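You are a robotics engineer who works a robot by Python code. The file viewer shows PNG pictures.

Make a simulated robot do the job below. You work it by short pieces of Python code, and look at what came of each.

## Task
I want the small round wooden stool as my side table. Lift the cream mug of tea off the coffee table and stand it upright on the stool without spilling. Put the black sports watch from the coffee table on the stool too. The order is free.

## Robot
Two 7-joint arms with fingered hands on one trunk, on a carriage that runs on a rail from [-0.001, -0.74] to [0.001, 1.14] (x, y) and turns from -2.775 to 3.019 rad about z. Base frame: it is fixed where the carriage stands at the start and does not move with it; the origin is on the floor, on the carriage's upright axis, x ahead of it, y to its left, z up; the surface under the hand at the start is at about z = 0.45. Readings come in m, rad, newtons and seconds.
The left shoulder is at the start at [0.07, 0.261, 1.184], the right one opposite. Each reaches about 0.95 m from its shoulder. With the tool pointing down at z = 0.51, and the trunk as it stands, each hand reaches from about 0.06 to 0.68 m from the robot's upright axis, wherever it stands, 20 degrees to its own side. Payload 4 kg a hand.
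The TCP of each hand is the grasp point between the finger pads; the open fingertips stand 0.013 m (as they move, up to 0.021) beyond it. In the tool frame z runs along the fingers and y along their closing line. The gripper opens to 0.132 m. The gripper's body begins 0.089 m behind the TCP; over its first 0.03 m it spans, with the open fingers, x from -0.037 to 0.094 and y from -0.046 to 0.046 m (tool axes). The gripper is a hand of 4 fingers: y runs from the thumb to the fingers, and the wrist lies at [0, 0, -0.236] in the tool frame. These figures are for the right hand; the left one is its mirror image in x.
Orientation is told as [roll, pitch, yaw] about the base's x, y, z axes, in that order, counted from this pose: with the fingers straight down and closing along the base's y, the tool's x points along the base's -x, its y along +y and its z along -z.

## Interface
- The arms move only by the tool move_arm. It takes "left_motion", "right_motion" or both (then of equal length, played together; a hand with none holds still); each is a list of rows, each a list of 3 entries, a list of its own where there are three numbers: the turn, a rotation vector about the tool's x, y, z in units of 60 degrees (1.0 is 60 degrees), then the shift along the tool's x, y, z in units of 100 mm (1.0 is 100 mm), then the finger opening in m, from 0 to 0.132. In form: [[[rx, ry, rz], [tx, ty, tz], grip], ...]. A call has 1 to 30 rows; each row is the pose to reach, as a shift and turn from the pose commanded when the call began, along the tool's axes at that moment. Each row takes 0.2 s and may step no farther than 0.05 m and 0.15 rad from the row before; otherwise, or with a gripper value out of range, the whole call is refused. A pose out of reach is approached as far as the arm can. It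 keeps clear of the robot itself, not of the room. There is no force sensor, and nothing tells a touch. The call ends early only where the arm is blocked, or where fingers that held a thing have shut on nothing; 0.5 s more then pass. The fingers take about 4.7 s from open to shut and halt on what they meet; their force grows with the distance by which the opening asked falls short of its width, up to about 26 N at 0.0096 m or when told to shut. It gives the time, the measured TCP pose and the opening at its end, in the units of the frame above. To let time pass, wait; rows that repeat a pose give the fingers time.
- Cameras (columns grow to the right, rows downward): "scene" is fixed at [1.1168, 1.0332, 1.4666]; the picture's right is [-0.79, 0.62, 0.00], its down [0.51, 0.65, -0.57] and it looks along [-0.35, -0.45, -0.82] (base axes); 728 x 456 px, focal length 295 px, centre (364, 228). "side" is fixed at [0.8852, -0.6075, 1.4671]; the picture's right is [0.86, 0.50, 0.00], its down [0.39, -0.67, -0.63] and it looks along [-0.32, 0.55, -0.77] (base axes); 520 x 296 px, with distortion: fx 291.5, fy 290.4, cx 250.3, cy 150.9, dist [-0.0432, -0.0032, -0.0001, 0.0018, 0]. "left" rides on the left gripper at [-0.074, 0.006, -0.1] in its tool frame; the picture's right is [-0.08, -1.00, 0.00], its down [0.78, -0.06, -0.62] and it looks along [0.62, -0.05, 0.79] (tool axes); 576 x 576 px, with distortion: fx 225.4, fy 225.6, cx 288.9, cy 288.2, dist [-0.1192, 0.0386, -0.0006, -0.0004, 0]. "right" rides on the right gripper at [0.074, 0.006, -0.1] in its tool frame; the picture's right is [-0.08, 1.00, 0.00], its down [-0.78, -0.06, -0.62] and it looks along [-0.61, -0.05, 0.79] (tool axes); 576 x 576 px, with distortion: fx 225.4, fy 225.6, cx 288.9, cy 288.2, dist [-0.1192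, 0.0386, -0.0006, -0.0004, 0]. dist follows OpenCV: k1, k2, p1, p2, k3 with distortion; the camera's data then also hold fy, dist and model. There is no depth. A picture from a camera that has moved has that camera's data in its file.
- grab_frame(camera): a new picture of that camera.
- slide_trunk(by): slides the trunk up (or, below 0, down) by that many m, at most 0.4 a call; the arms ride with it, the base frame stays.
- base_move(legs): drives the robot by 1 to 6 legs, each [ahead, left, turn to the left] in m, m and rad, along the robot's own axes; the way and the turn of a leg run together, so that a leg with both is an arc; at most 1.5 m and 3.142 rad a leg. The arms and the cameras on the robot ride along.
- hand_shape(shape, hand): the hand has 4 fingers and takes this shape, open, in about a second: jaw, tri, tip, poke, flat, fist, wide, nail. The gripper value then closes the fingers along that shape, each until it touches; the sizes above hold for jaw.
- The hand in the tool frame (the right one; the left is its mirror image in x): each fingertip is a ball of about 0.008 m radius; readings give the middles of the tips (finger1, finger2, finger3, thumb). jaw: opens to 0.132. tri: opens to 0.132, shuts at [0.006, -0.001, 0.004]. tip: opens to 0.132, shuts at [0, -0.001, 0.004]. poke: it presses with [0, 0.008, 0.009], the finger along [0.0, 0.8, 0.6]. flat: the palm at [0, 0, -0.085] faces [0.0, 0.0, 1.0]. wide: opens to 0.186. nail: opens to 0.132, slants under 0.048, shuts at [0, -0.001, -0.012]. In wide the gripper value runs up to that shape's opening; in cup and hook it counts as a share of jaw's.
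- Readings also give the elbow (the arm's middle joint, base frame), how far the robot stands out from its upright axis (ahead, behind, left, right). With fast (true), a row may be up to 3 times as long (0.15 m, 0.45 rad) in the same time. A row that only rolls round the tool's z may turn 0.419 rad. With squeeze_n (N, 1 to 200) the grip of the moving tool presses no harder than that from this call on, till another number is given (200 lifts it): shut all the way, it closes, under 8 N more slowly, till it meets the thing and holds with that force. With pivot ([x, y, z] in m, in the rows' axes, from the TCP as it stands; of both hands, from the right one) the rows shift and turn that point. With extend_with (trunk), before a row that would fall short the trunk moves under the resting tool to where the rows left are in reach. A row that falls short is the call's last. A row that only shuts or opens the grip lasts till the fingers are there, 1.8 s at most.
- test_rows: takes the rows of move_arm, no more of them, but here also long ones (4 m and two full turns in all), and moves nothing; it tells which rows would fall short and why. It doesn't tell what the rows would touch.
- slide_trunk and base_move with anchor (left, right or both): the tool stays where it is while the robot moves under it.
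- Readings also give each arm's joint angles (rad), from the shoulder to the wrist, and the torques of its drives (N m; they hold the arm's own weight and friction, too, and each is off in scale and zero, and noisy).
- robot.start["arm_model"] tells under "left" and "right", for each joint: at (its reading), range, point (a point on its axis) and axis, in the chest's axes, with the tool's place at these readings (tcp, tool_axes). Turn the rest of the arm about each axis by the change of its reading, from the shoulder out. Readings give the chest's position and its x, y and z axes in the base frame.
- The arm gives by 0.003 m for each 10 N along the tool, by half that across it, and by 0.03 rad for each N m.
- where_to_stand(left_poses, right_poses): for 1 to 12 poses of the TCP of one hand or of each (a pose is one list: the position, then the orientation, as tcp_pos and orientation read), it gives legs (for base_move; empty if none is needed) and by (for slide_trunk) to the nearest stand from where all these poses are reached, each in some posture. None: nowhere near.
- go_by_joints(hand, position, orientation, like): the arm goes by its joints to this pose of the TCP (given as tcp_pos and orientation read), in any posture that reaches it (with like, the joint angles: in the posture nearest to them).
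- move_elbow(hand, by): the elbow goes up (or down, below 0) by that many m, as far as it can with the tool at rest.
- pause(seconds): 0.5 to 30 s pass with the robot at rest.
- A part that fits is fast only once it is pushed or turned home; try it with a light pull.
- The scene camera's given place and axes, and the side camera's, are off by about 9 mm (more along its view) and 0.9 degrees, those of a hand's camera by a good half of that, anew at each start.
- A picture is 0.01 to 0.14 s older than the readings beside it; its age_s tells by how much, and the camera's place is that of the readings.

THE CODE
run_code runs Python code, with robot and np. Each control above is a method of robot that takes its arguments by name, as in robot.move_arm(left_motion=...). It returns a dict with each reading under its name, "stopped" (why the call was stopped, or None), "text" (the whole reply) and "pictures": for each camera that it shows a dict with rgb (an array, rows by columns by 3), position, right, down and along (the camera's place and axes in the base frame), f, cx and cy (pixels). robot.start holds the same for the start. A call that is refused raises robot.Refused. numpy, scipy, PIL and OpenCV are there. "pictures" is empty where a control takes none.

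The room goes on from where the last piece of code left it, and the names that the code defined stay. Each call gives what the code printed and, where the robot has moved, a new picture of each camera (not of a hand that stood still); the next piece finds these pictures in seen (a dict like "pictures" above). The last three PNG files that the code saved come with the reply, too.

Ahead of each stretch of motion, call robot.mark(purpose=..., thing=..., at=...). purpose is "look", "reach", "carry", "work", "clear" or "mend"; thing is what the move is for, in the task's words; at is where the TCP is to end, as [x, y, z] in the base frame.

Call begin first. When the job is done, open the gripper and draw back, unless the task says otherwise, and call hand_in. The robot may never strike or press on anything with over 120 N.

Request:
begin()

```text
The code runs in /workdir/runs/start0.
t: 0.0
left_tcp_pos: [0.432, 0.3905, 0.6933]
left_orientation: [0.0, 0.0, 0.0]
left_opening: 0.1317
left_shape: jaw
left_fingertips: [[-0.0227, 0.074, 0.0051], [0.0003, 0.0741, 0.0051], [0.0229, 0.0743, 0.0049], [-0.0001, -0.0763, 0.004]]
left_joint angles: [0.171, -0.154, 0.333, 1.874, -0.218, -1.981, 1.173]
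left_joint torques: [10.51, 1.39, -1.74, 6.88, -0.83, 0.03, 0.04]
left_elbow: [0.1623, 0.2135, 0.8252]
right_tcp_pos: [0.4628, -0.4092, 0.716]
right_orientation: [0.001, 0.0, 0.002]
right_opening: 0.1318
right_shape: jaw
right_fingertips: [[0.0233, 0.074, 0.0057], [-0.0001, 0.0739, 0.0047], [-0.0231, 0.0753, 0.0044], [0.0001, -0.0749, 0.0038]]
right_joint angles: [0.272, 0.972, -0.648, 2.009, 0.922, -1.562, -0.852]
right_joint torques: [6.92, 10.16, 8.56, 3.93, -0.54, 0.16, -0.04]
right_elbow: [0.1559, -0.5603, 0.975]
trunk travel left (down, up): [-0.662, 0.278]
robot x, y, heading: [0.0007, 0.0011, 0.001]
stands out: [0.531, 0.219, 1.35, 0.95]
chest position: [0.0009, -0.0004, 1.1841]
chest axes: [[1.0, 0.0, 0.0], [0.0, 1.0, 0.0], [0.0, 0.0, 1.0]]
at 0 s; pictures: scene, right, left, side
```

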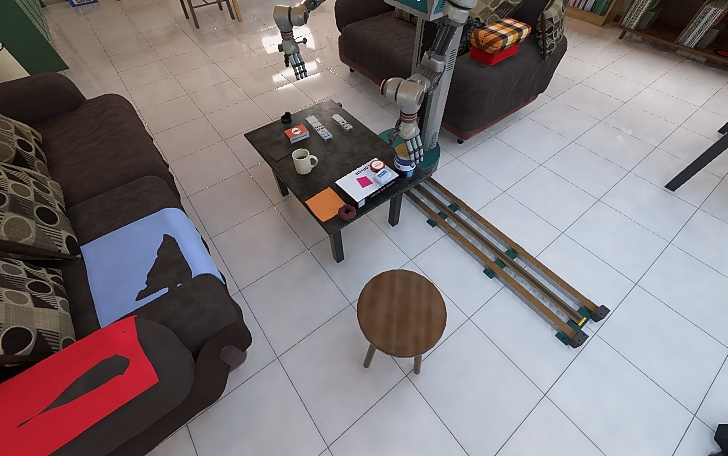

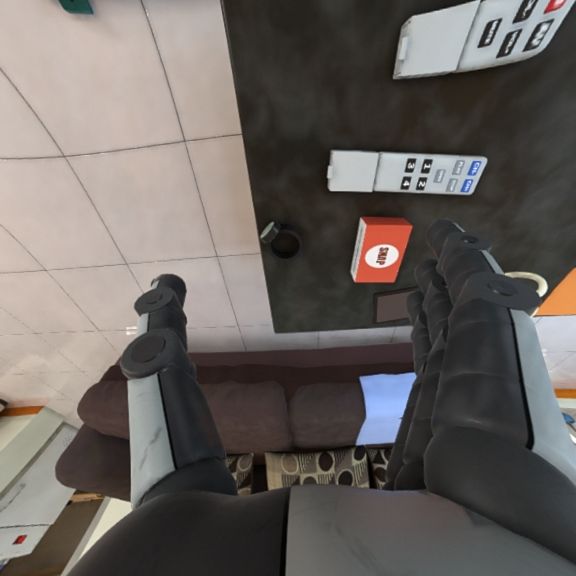

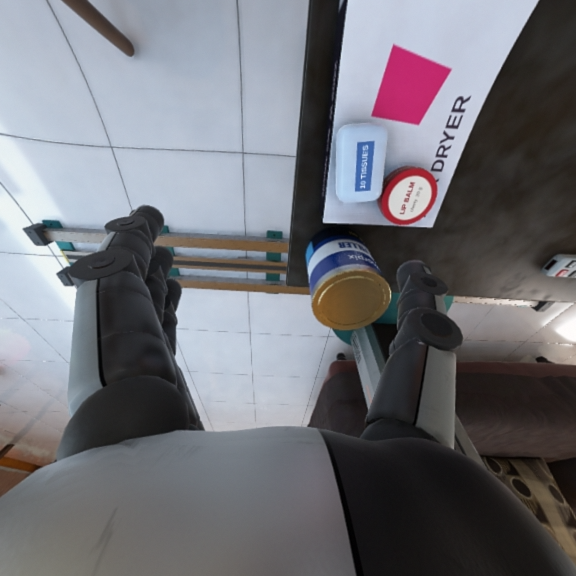

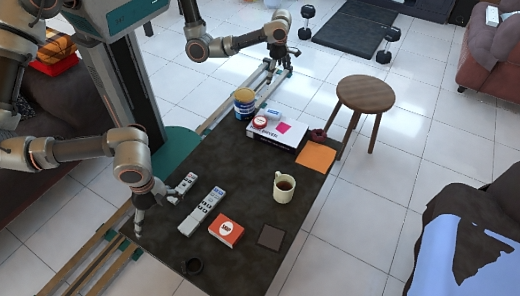

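```python
from PIL import Image
import cv2, json
S=robot.start
print(S.keys())
P=S['pictures']
for k,v in P.items():
    print(k,{a:(b if a!='rgb' else b.shape) for a,b in v.items()})
print(json.dumps(S['arm_model'],default=lambda o:np.array(o).tolist()))
def crop(p,box,s,name):
    im=Image.fromarray(np.array(p['rgb']).astype(np.uint8)).crop(box)
    im=im.resize((im.width*s,im.height*s),Image.BICUBIC); im.save(name)
crop(P['scene'],(230,90,450,240),5,'a.png')
crop(P['side'],(150,60,410,296),4,'b.png')
crop(P['right'],(230,190,330,290),8,'c.png')
```

```text
dict_keys(['stopped', 'text', 't', 'left_tcp_pos', 'left_orientation', 'left_opening', 'left_shape', 'left_fingertips', 'left_joint angles', 'left_joint torques', 'left_elbow', 'right_tcp_pos', 'right_orientation', 'right_opening', 'right_shape', 'right_fingertips', 'right_joint angles', 'right_joint torques', 'right_elbow', 'trunk travel left (down, up)', 'robot x, y, heading', 'stands out', 'chest position', 'chest axes', 'pictures', 'arm_model'])
scene {'position': array([1.1168, 1.0332, 1.4666]), 'right': array([-0.7871,  0.6168,  0.    ]), 'down': array([ 0.506 ,  0.6457, -0.5718]), 'along': array([-0.3527, -0.4501, -0.8204]), 'f': 294.8, 'cx': 364.0, 'cy': 228.0, 'age_s': 0.045, 'rgb': (456, 728, 3)}
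right {'position': array([ 0.3879, -0.4031,  0.8147]), 'right': array([7.690e-02, 9.971e-01, 4.000e-04]), 'down': array([ 0.7846, -0.0607,  0.6171]), 'along': array([ 0.6153, -0.0471, -0.7868]), 'f': 225.4, 'cx': 288.9, 'cy': 288.2, 'fy': 225.6, 'dist': array([-0.1192,  0.0386, -0.0006, -0.0004,  0.    ]), 'model': 'radial', 'age_s': 0.04, 'rgb': (576, 576, 3)}
left {'position': array([0.5054, 0.3952, 0.7929]), 'right': array([ 0.078 , -0.9969,  0.0016]), 'down': array([-0.7839, -0.0603,  0.6179]), 'along': array([-0.616 , -0.0495, -0.7862]), 'f': 225.4, 'cx': 288.9, 'cy': 288.2, 'fy': 225.6, 'dist': array([-0.1192,  0.0386, -0.0006, -0.0004,  0.    ]), 'model': 'radial', 'age_s': 0.043, 'rgb': (576, 576, 3)}
side {'position': array([ 0.8852, -0.6075,  1.4671]), 'right': array([0.8636, 0.5041, 0.    ]), 'down': array([ 0.3906, -0.6691, -0.6322]), 'along': array([-0.3187,  0.546 , -0.7748]), 'f': 291.5, 'cx': 250.3, 'cy': 150.9, 'fy': 290.4, 'dist': array([-0.0432, -0.0032, -0.0001,  0.0018,  0.    ]), 'model': 'radial', 'age_s': 0.08, 'rgb': (296, 520, 3)}
{"left": {"at": [0.17174, -0.15429, 0.33388, 1.87501, -0.21886, -1.9813, 1.17304], "range": [[-1.15192, 2.96706], [-0.40143, 2.56563], [-2.56563, 2.56563], [0.03491, 2.51327], [-2.86234, 2.86234], [-2.00713, 2.00713], [-3.00197, 3.00197]], "point": [[0.07, 0.1879, 0.0], [0.07, 0.261, 0.0], [0.0889, 0.2438, -0.1088], [0.1623, 0.2139, -0.3592], [0.2656, 0.2499, -0.3452], [0.4306, 0.3893, -0.2557], [0.4305, 0.3893, -0.3107]], "axis": [[0.0, -1.0, 0.0], [0.9853, 0.0, 0.1708], [-0.1688, 0.1537, 0.9736], [0.2982, -0.9335, 0.1991], [-0.8458, -0.3551, -0.3983], [0.3871, -0.922, -0.0001], [0.0009, 0.0003, 1.0]], "slides": [false, false, false, false, false, false, false], "tcp": [0.4304, 0.3893, -0.492], "tool_axes": [[-1.0, 0.0002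, 0.0009], [0.0002, 1.0, -0.0003], [-0.0009, -0.0003, -1.0]]}, "right": {"at": [0.27192, 0.97162, -0.64682, 2.00957, 0.92188, -1.56172, -0.85172], "range": [[-1.15192, 2.96706], [-0.40143, 2.56563], [-2.56563, 2.56563], [0.03491, 2.51327], [-2.86234, 2.86234], [-2.00713, 2.00713], [-3.00197, 3.00197]], "point": [[0.07, -0.1879, 0.0], [0.07, -0.261, 0.0], [0.0869, -0.3534, -0.0607], [0.1547, -0.5581, -0.2107], [0.2506, -0.5074, -0.2306], [0.4623, -0.4081, -0.2326], [0.4623, -0.4081, -0.2876]], "axis": [[0.0, -1.0, 0.0], [-0.9633, 0.0, -0.2686], [0.1515, -0.8258, -0.5433], [0.4034, -0.4501, 0.7967], [0.7525, 0.6585, -0.009], [0.6585, -0.7525, 0.0], [0.0, 0.0, -1.0]], "slides": [false, false, false, false, false, false, false], "tcp": [0.4623, -0.4081, -0.469], "tool_axes": [[-1.0, 0.0002, 0.0], [0.0002, 1.0, 0.0], [0.0, 0.0, -1.0]]}}
at 0 s; pictures: a.png, b.png, c.png
```

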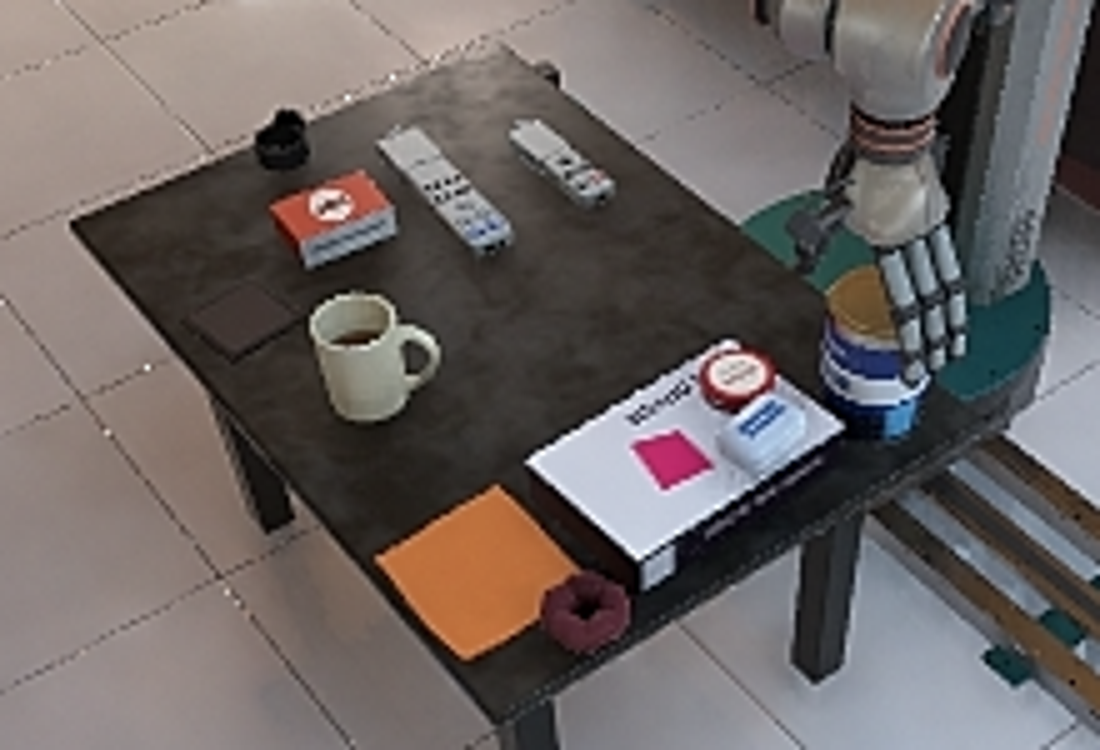

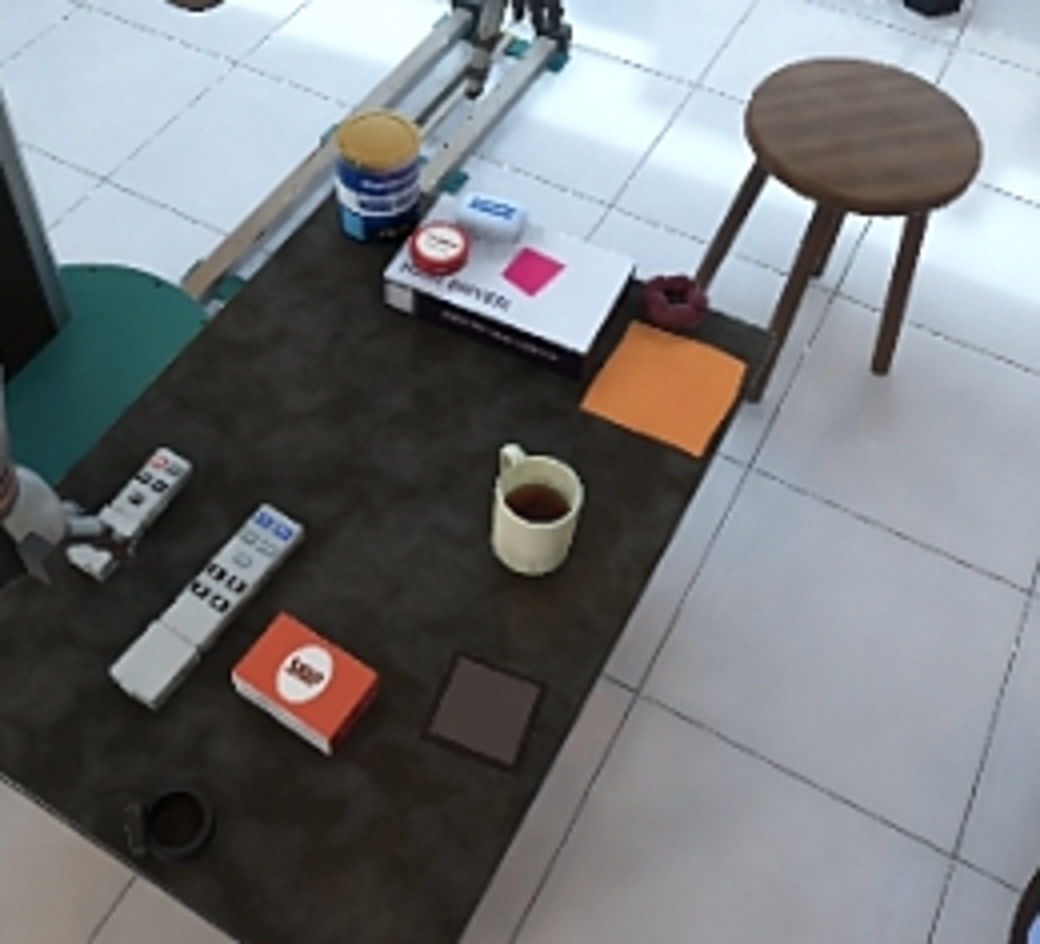

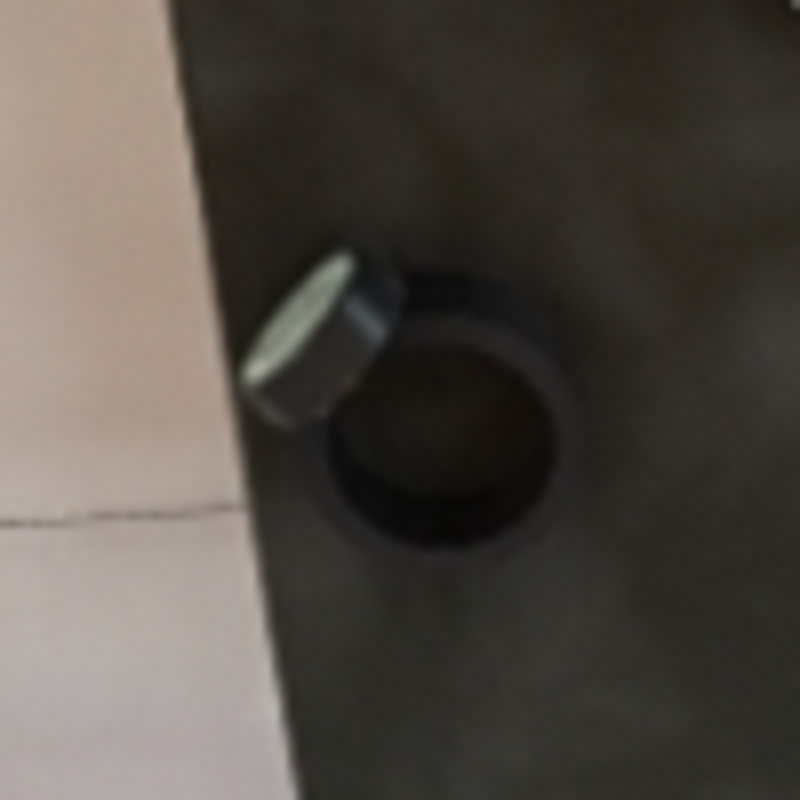

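```python
from scipy.spatial.transform import Rotation as Rot
from scipy.optimize import least_squares
np.set_printoptions(precision=4,suppress=True)
def KD(p):
    K=np.array([[p['f'],0,p['cx']],[0,p.get('fy',p['f']),p['cy']],[0,0,1.]])
    return K,np.array(p.get('dist',np.zeros(5)),float)
def Rc(p):
    return np.array([p['right'],p['down'],p['along']],float).T
def ray(p,u,v):
    K,D=KD(p)
    xy=cv2.undistortPointsIter(np.array([[[u,v]]],float),K,D,None,None,(3,100,1e-9))[0,0]
    d=Rc(p)@np.array([xy[0],xy[1],1]); return np.array(p['position'],float),d/np.linalg.norm(d)
def onz(p,u,v,z):
    o,d=ray(p,u,v); return o+d*(z-o[2])/d[2]
def proj(p,X):
    K,D=KD(p); X=np.atleast_2d(np.array(X,float))
    Xc=(X-np.array(p['position']))@Rc(p)
    return cv2.projectPoints(Xc,np.zeros(3),np.zeros(3),K,D)[0][:,0]
def tri(obs):
    A=np.zeros((3,3));b=np.zeros(3);rs=[]
    for p,u,v in obs:
        o,d=ray(p,u,v);M=np.eye(3)-np.outer(d,d);A+=M;b+=M@o;rs.append((o,M))
    X=np.linalg.solve(A,b)
    return X,[round(float(np.linalg.norm(M@(X-o))),4) for o,M in rs]
sc,sd,rh,lh=P['scene'],P['side'],P['right'],P['left']
def A(x,y): return (sc,230+x/5-.5,90+y/5-.5)
def B(x,y): return (sd,150+x/4-.5,60+y/4-.5)
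print('mug rim',tri([A(353,319),B(539,487)]))
print('pink',tri([A(672,459),B(533,272),(lh,411,85)]))
print('lipbalm',tri([A(738,374),B(439,242),(lh,410,197)]))
print('snap',tri([A(331,205),B(305,673),(rh,382,256)]))
print('orange c1',tri([A(497,486),B(582,405)]))
print('orange c2',tri([A(376,560),B(700,455)]))
print('table corner',tri([A(70,220),(rh,274,333)]))
print('table corner',tri([A(497,722),B(772,333)]))
print('watch',tri([A(282,148),B(178,822),(rh,285,243)]))
print('stool',tri([(sc,401.5,311),B(863,135)]))
print('can',tri([A(868,303),B(378,141),(lh,350,298)]))
crop(sc,(340,255,470,390),7,'a.png')
crop(sd,(320,60,410,160),8,'b.png')
crop(sc,(280,138,330,183),16,'c.png')
```

```text
mug rim (array([ 0.6856, -0.0082,  0.5252]), [0.0011, 0.0011])
pink (array([0.5422, 0.2801, 0.49  ]), [0.0132, 0.0015, 0.0128])
lipbalm (array([0.4357, 0.2481, 0.5099]), [0.0115, 0.0019, 0.0119])
snap (array([ 0.5848, -0.2553,  0.4685]), [0.0096, 0.0087, 0.0118])
orange c1 (array([0.6579, 0.1747, 0.4312]), [0.0023, 0.0023])
orange c2 (array([0.7959, 0.1793, 0.4279]), [0.003, 0.003])
table corner (array([ 0.8081, -0.4642,  0.434 ]), [0.0157, 0.0157])
table corner (array([0.8065, 0.3926, 0.4231]), [0.0018, 0.0018])
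watch (array([ 0.5599, -0.421 ,  0.4402]), [0.0121, 0.0085, 0.0142])
stool (array([0.7904, 0.8285, 0.4115]), [0.007, 0.007])
can (array([0.3198, 0.3041, 0.5688]), [0.005, 0.0033, 0.0046])
at 0 s; pictures: a.png, b.png, c.png
```

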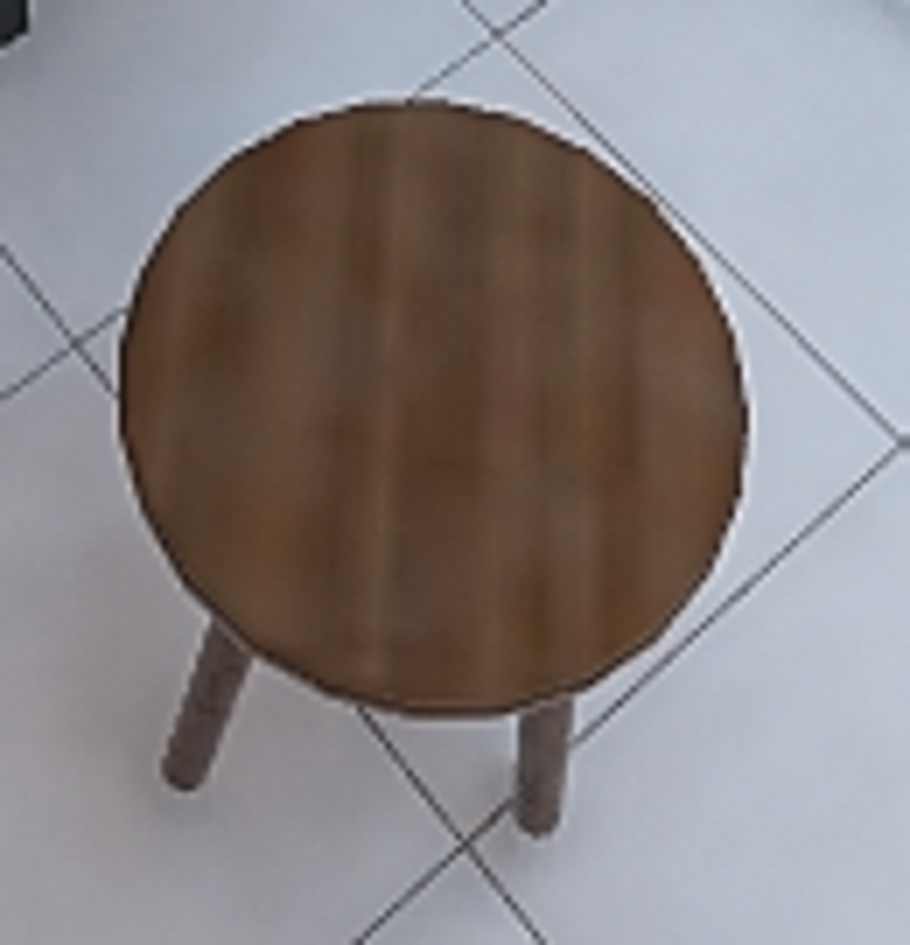

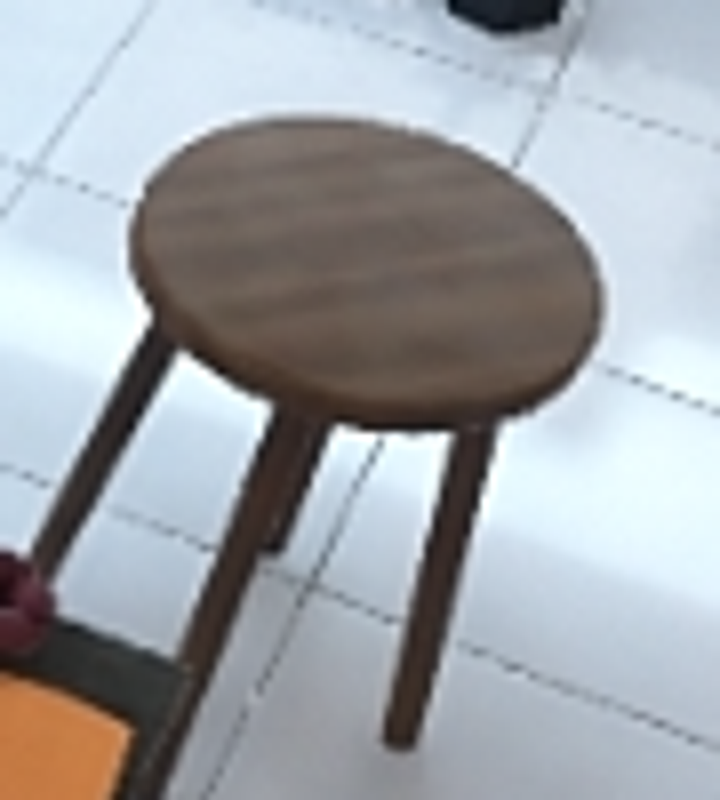

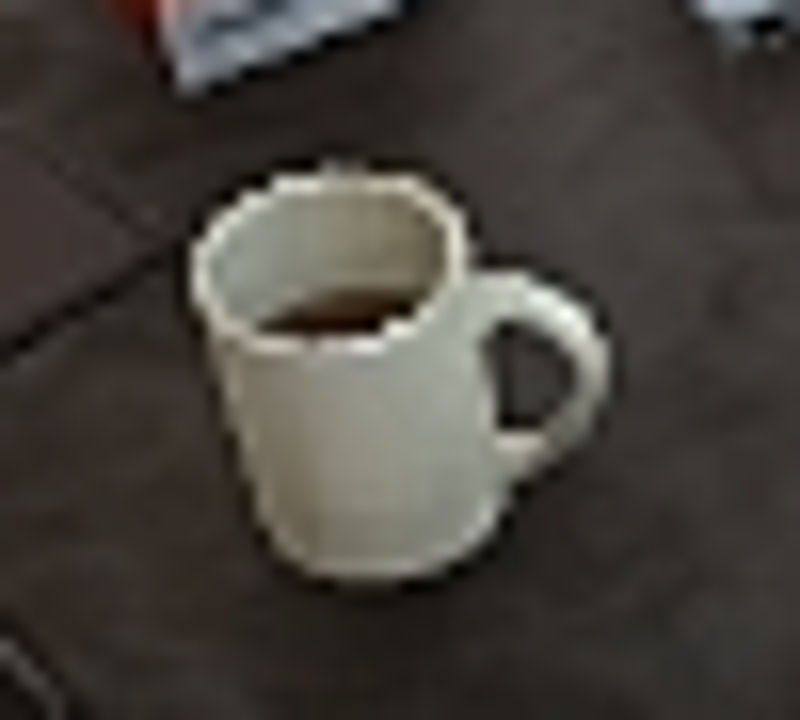

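```python
def avg(cam,n=6):
    L=[robot.grab_frame(camera=cam)['pictures'][cam] for i in range(n)]
    p=dict(L[0]); p['rgb']=np.mean([np.array(l['rgb'],float) for l in L],0)
    print(cam,np.std([l['position'] for l in L],0))
    return p
Q={c:avg(c) for c in ['scene','side','right','left']}
from PIL import ImageDraw
def gcrop(p,box,s,name,gamma=1.0,step=20,pts=None,lines=None):
    a=(np.clip(np.array(p['rgb'],float)/255,0,1)**gamma*255).astype(np.uint8)
    im=Image.fromarray(a).crop(box)
    im=im.resize((int(im.width*s),int(im.height*s)),Image.BICUBIC)
    d=ImageDraw.Draw(im)
    f=lambda u,v:((u-box[0]+.5)*s,(v-box[1]+.5)*s)
    if step:
        for u in range((box[0]//step+1)*step,box[2],step):
            x,_=f(u,0); d.line([x,0,x,8],fill=(255,255,0)); d.text((x+2,8),str(u),fill=(255,255,0))
        for v in range((box[1]//step+1)*step,box[3],step):
            _,y=f(0,v); d.line([0,y,8,y],fill=(255,255,0)); d.text((10,y-4),str(v),fill=(255,255,0))
    if pts is not None:
        for u,v in pts:
            x,y=f(u,v); d.ellipse([x-2,y-2,x+2,y+2],fill=(0,255,0))
    if lines is not None:
        for L in lines: d.line([f(u,v) for u,v in L],fill=(0,255,255))
    im.save(name)
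def Rtool(rpy):
    return Rot.from_euler('xyz',rpy).as_matrix()@np.diag([-1.,1,-1])
def tips(r,h):
    return np.array(r[h+'_tcp_pos'])+np.array(r[h+'_fingertips'])@Rtool(r[h+'_orientation']).T
T=np.vstack([tips(S,'left'),tips(S,'right')])
gcrop(Q['scene'],(230,0,480,270),5,'a.png',0.7,pts=proj(Q['scene'],T))
gcrop(Q['side'],(90,0,410,296),4,'b.png',0.7,pts=proj(Q['side'],T))
gcrop(Q['right'],(0,0,576,400),2.5,'c.png',0.7,pts=proj(Q['right'],T[4:]))
```

```text
scene [0. 0. 0.]
side [0. 0. 0.]
right [0. 0. 0.]
left [0. 0. 0.]
at 0 s; pictures: a.png, b.png, c.png
```

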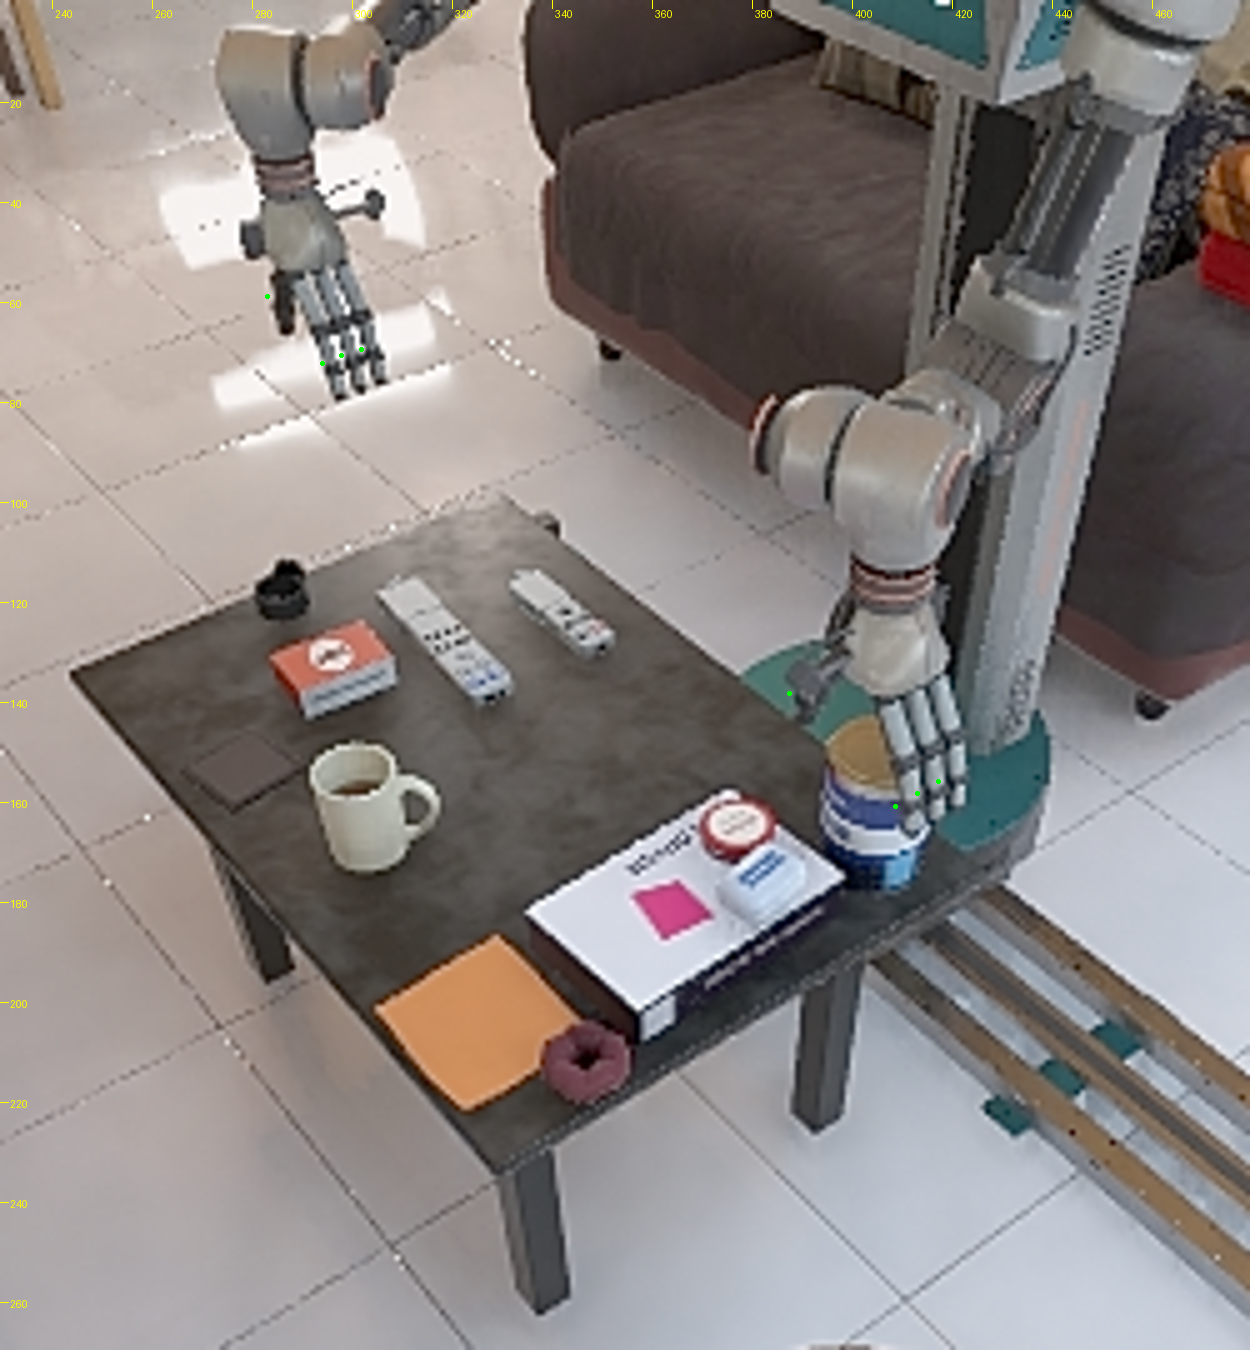

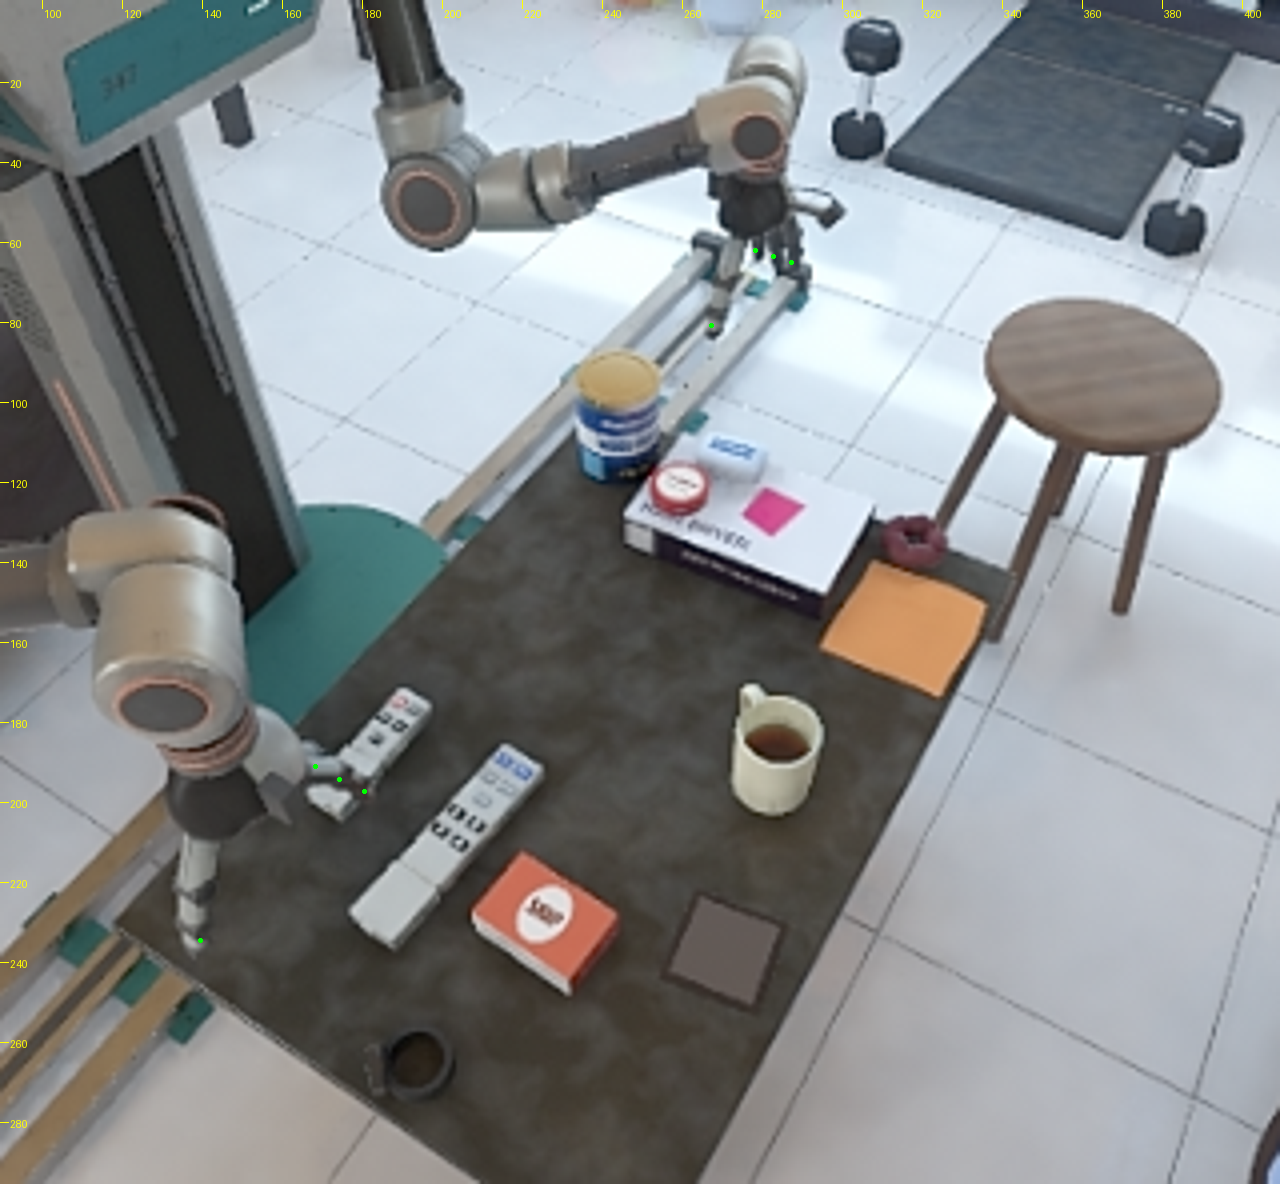

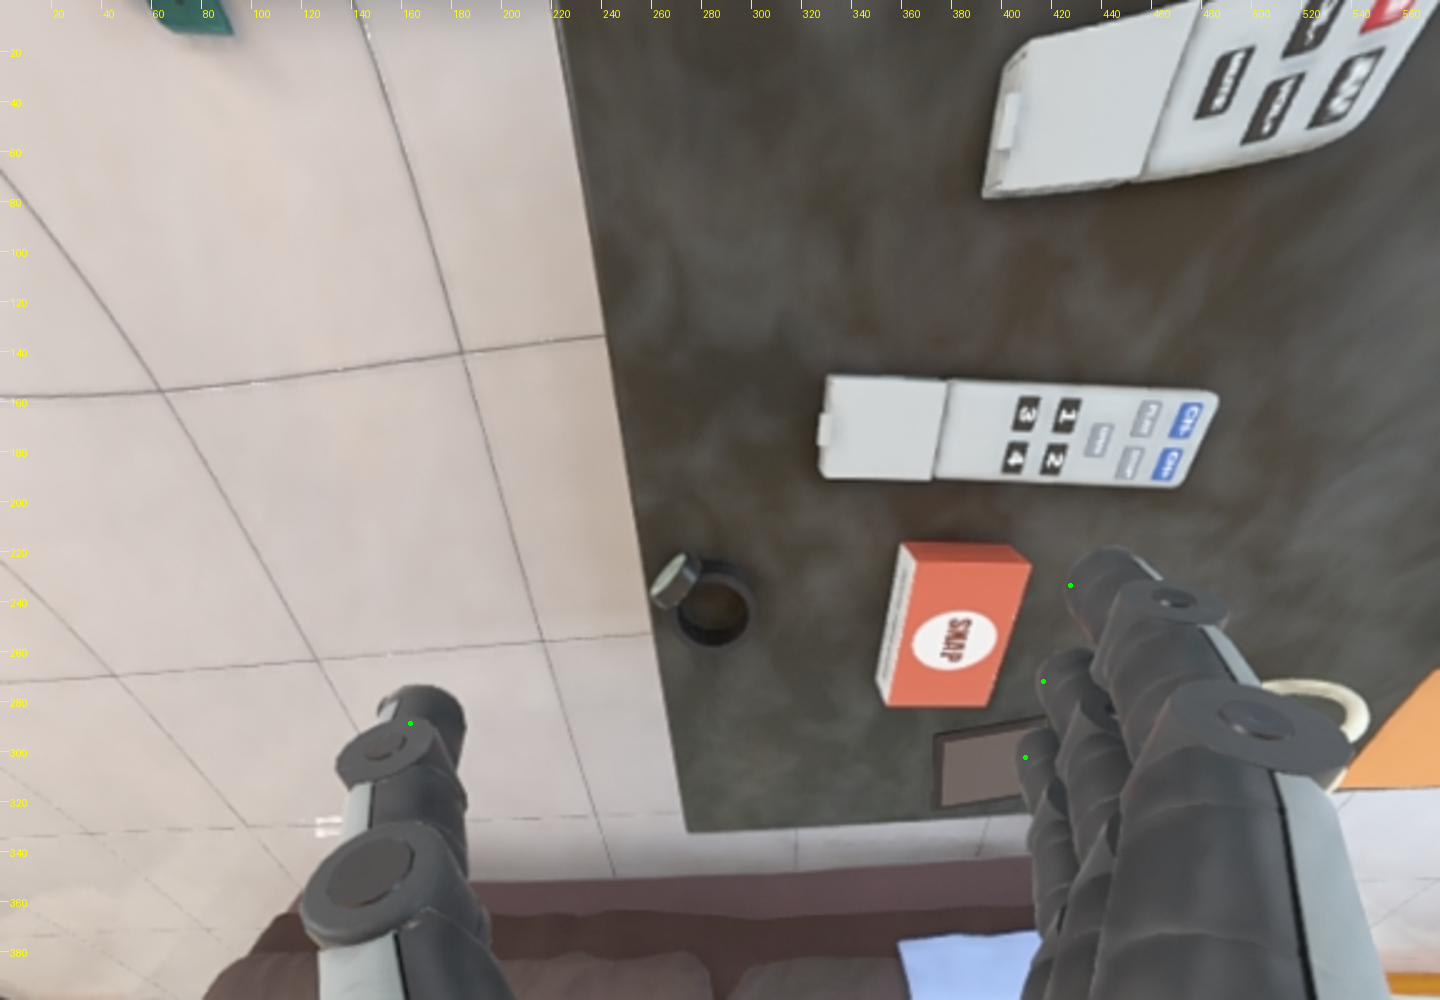

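```python
gcrop(Q['scene'],(150,150,650,456),3,'a.png',1.2)
gcrop(Q['side'],(200,0,520,296),4,'b.png',1.5)
gcrop(Q['left'],(0,0,576,400),2.5,'c.png',0.8,pts=proj(Q['left'],T[:4]))
```

```text
at 0 s; pictures: a.png, b.png, c.png
```

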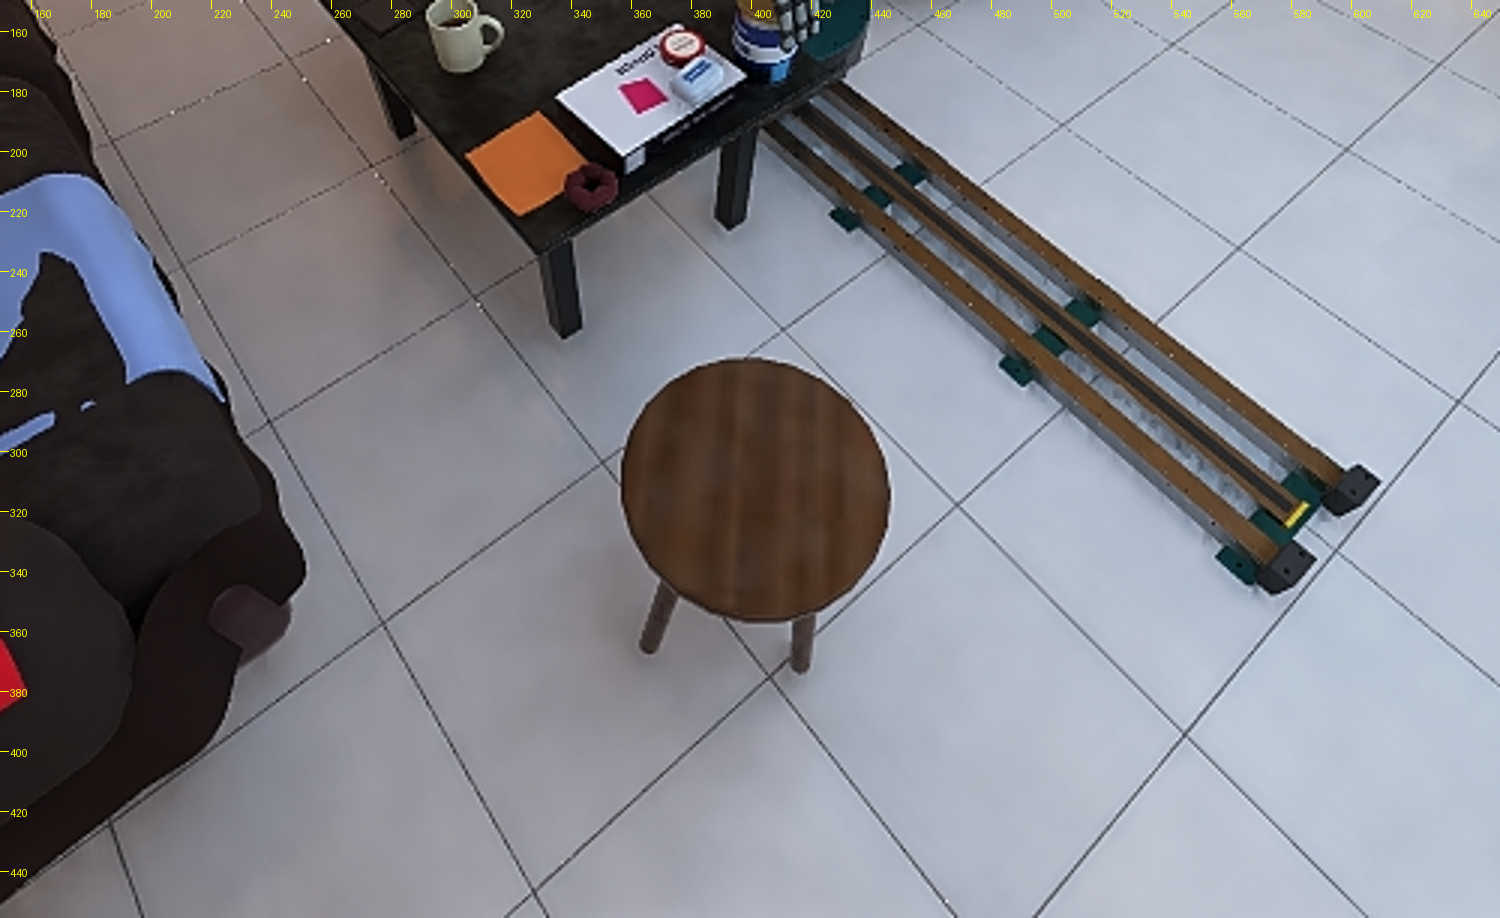

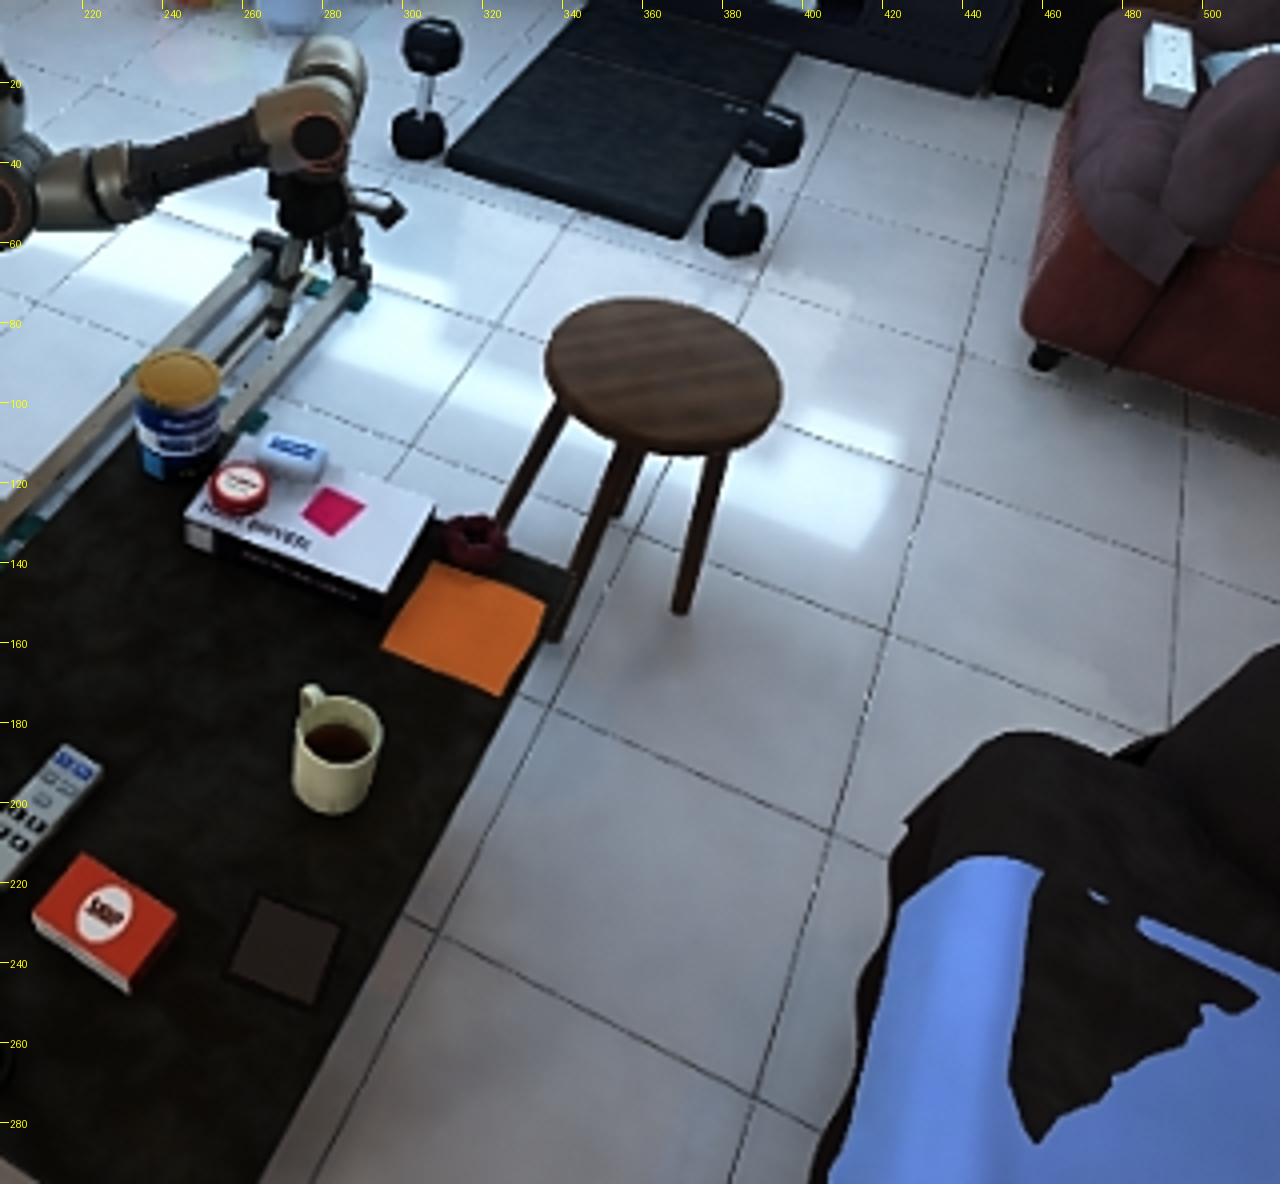

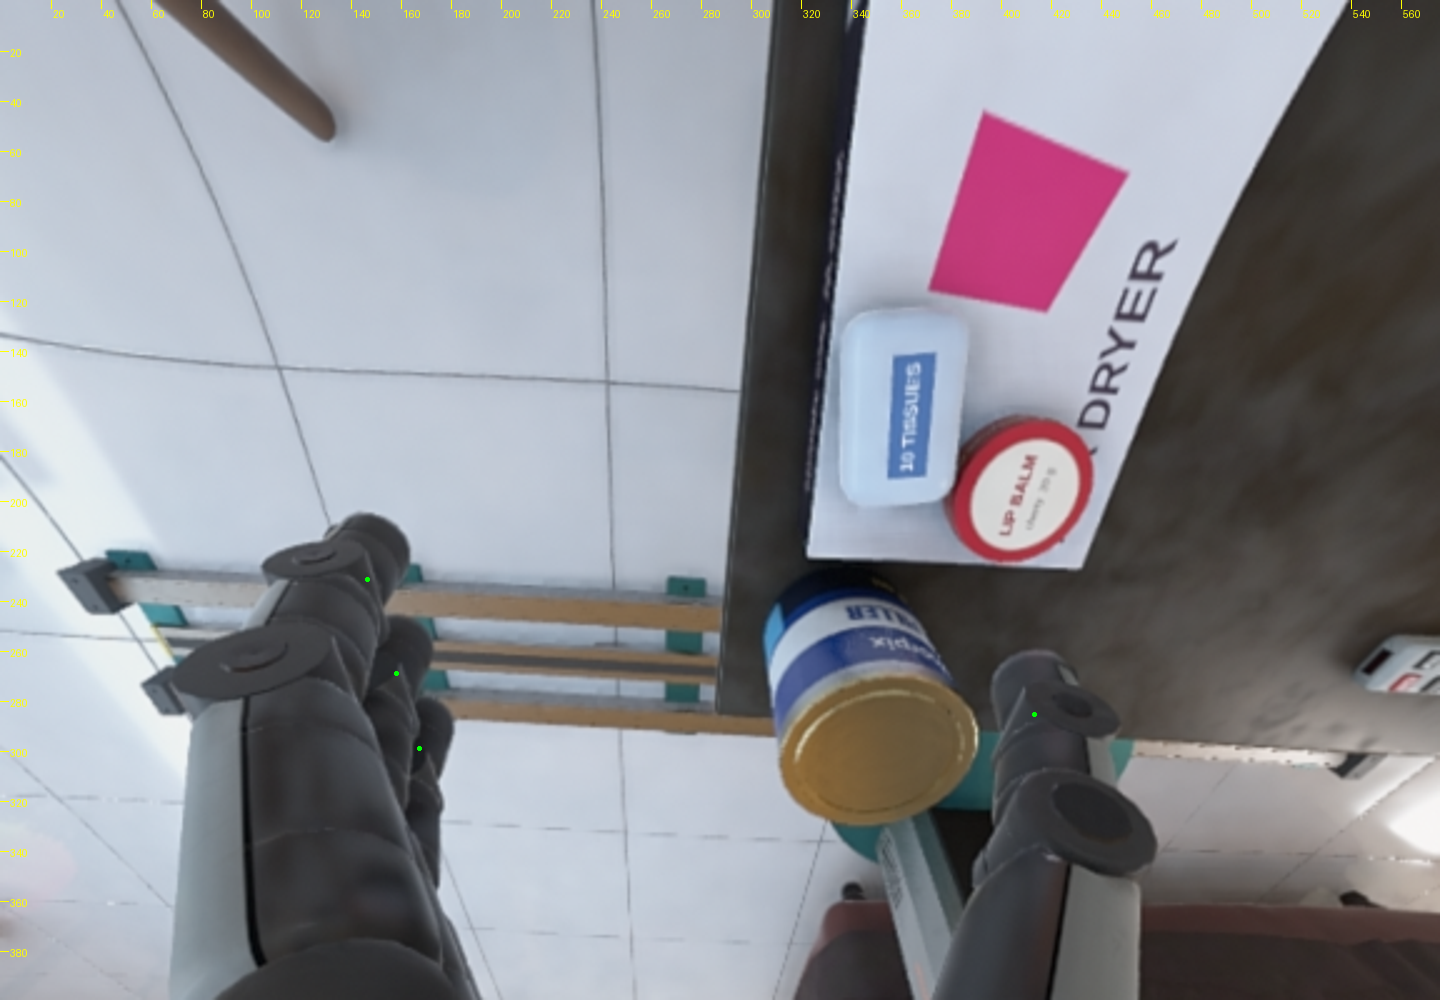

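```python
def mk(cam,x0,y0,s): return lambda x,y:(cam,x0+x/s-.5,y0+y/s-.5)
A1=mk('scene',230,0,5);A2=mk('scene',150,150,3);B1=mk('side',90,0,4);B2=mk('side',200,0,4);R1=mk('right',0,0,2.5);L1=mk('left',0,0,2.5)
floor=[A2(*p) for p in [(783,329),(958,504),(1185,734),(770,676),(604,463),(384,624),(534,891),(269,421),(475,297),(1239,248),(1346,149),(1063,125),(1458,402),(1337,551),(110,822),(374,171),(111,141)]]
floor+=[B2(*p) for p in [(550,706),(437,932),(831,832),(755,1097),(888,631),(636,535),(963,346),(1178,573),(411,444),(790,198),(988,250)]]
floor+=[R1(*p) for p in [(464,353),(163,391),(543,641),(318,659),(117,675),(596,816)]]
floor+=[L1(*p) for p in [(279,368),(608,382),(625,827)]]
for c,u,v in floor: print(c,onz(Q[c],u,v,0)[:2])
```

```text
scene [0.4119 0.5594]
scene [0.4101 0.982 ]
scene [0.4117 1.4073]
scene [0.8338 0.9798]
scene [0.8327 0.5609]
scene [1.2544 0.5577]
scene [1.258  0.9768]
scene [1.2521 0.1351]
scene [0.8311 0.142 ]
scene [-0.4331  0.9878]
scene [-0.8542  0.9885]
scene [-0.4287  0.5667]
scene [-0.4356  1.4117]
scene [-0.0134  1.411 ]
scene [1.6763 0.5515]
scene [ 0.8348 -0.2572]
scene [ 1.2465 -0.6868]
side [0.8369 0.5213]
side [0.8319 0.0982]
side [1.2586 0.5153]
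side [1.2558 0.0937]
side [1.2638 0.9379]
side [0.844  0.9364]
side [1.2702 1.7956]
side [1.6875 1.3306]
side [0.4172 0.9503]
side [0.8395 2.1735]
side [1.2746 2.1971]
right [ 0.4073 -0.7345]
right [ 0.406 -1.158]
right [ 0.8308 -0.7397]
right [ 0.8281 -1.1615]
right [ 0.8263 -1.5829]
right [ 1.2591 -0.7432]
left [0.41   0.9529]
left [0.4118 0.5315]
left [-0.4141  0.531 ]
at 0 s; pictures: none, as the robot has not moved
```

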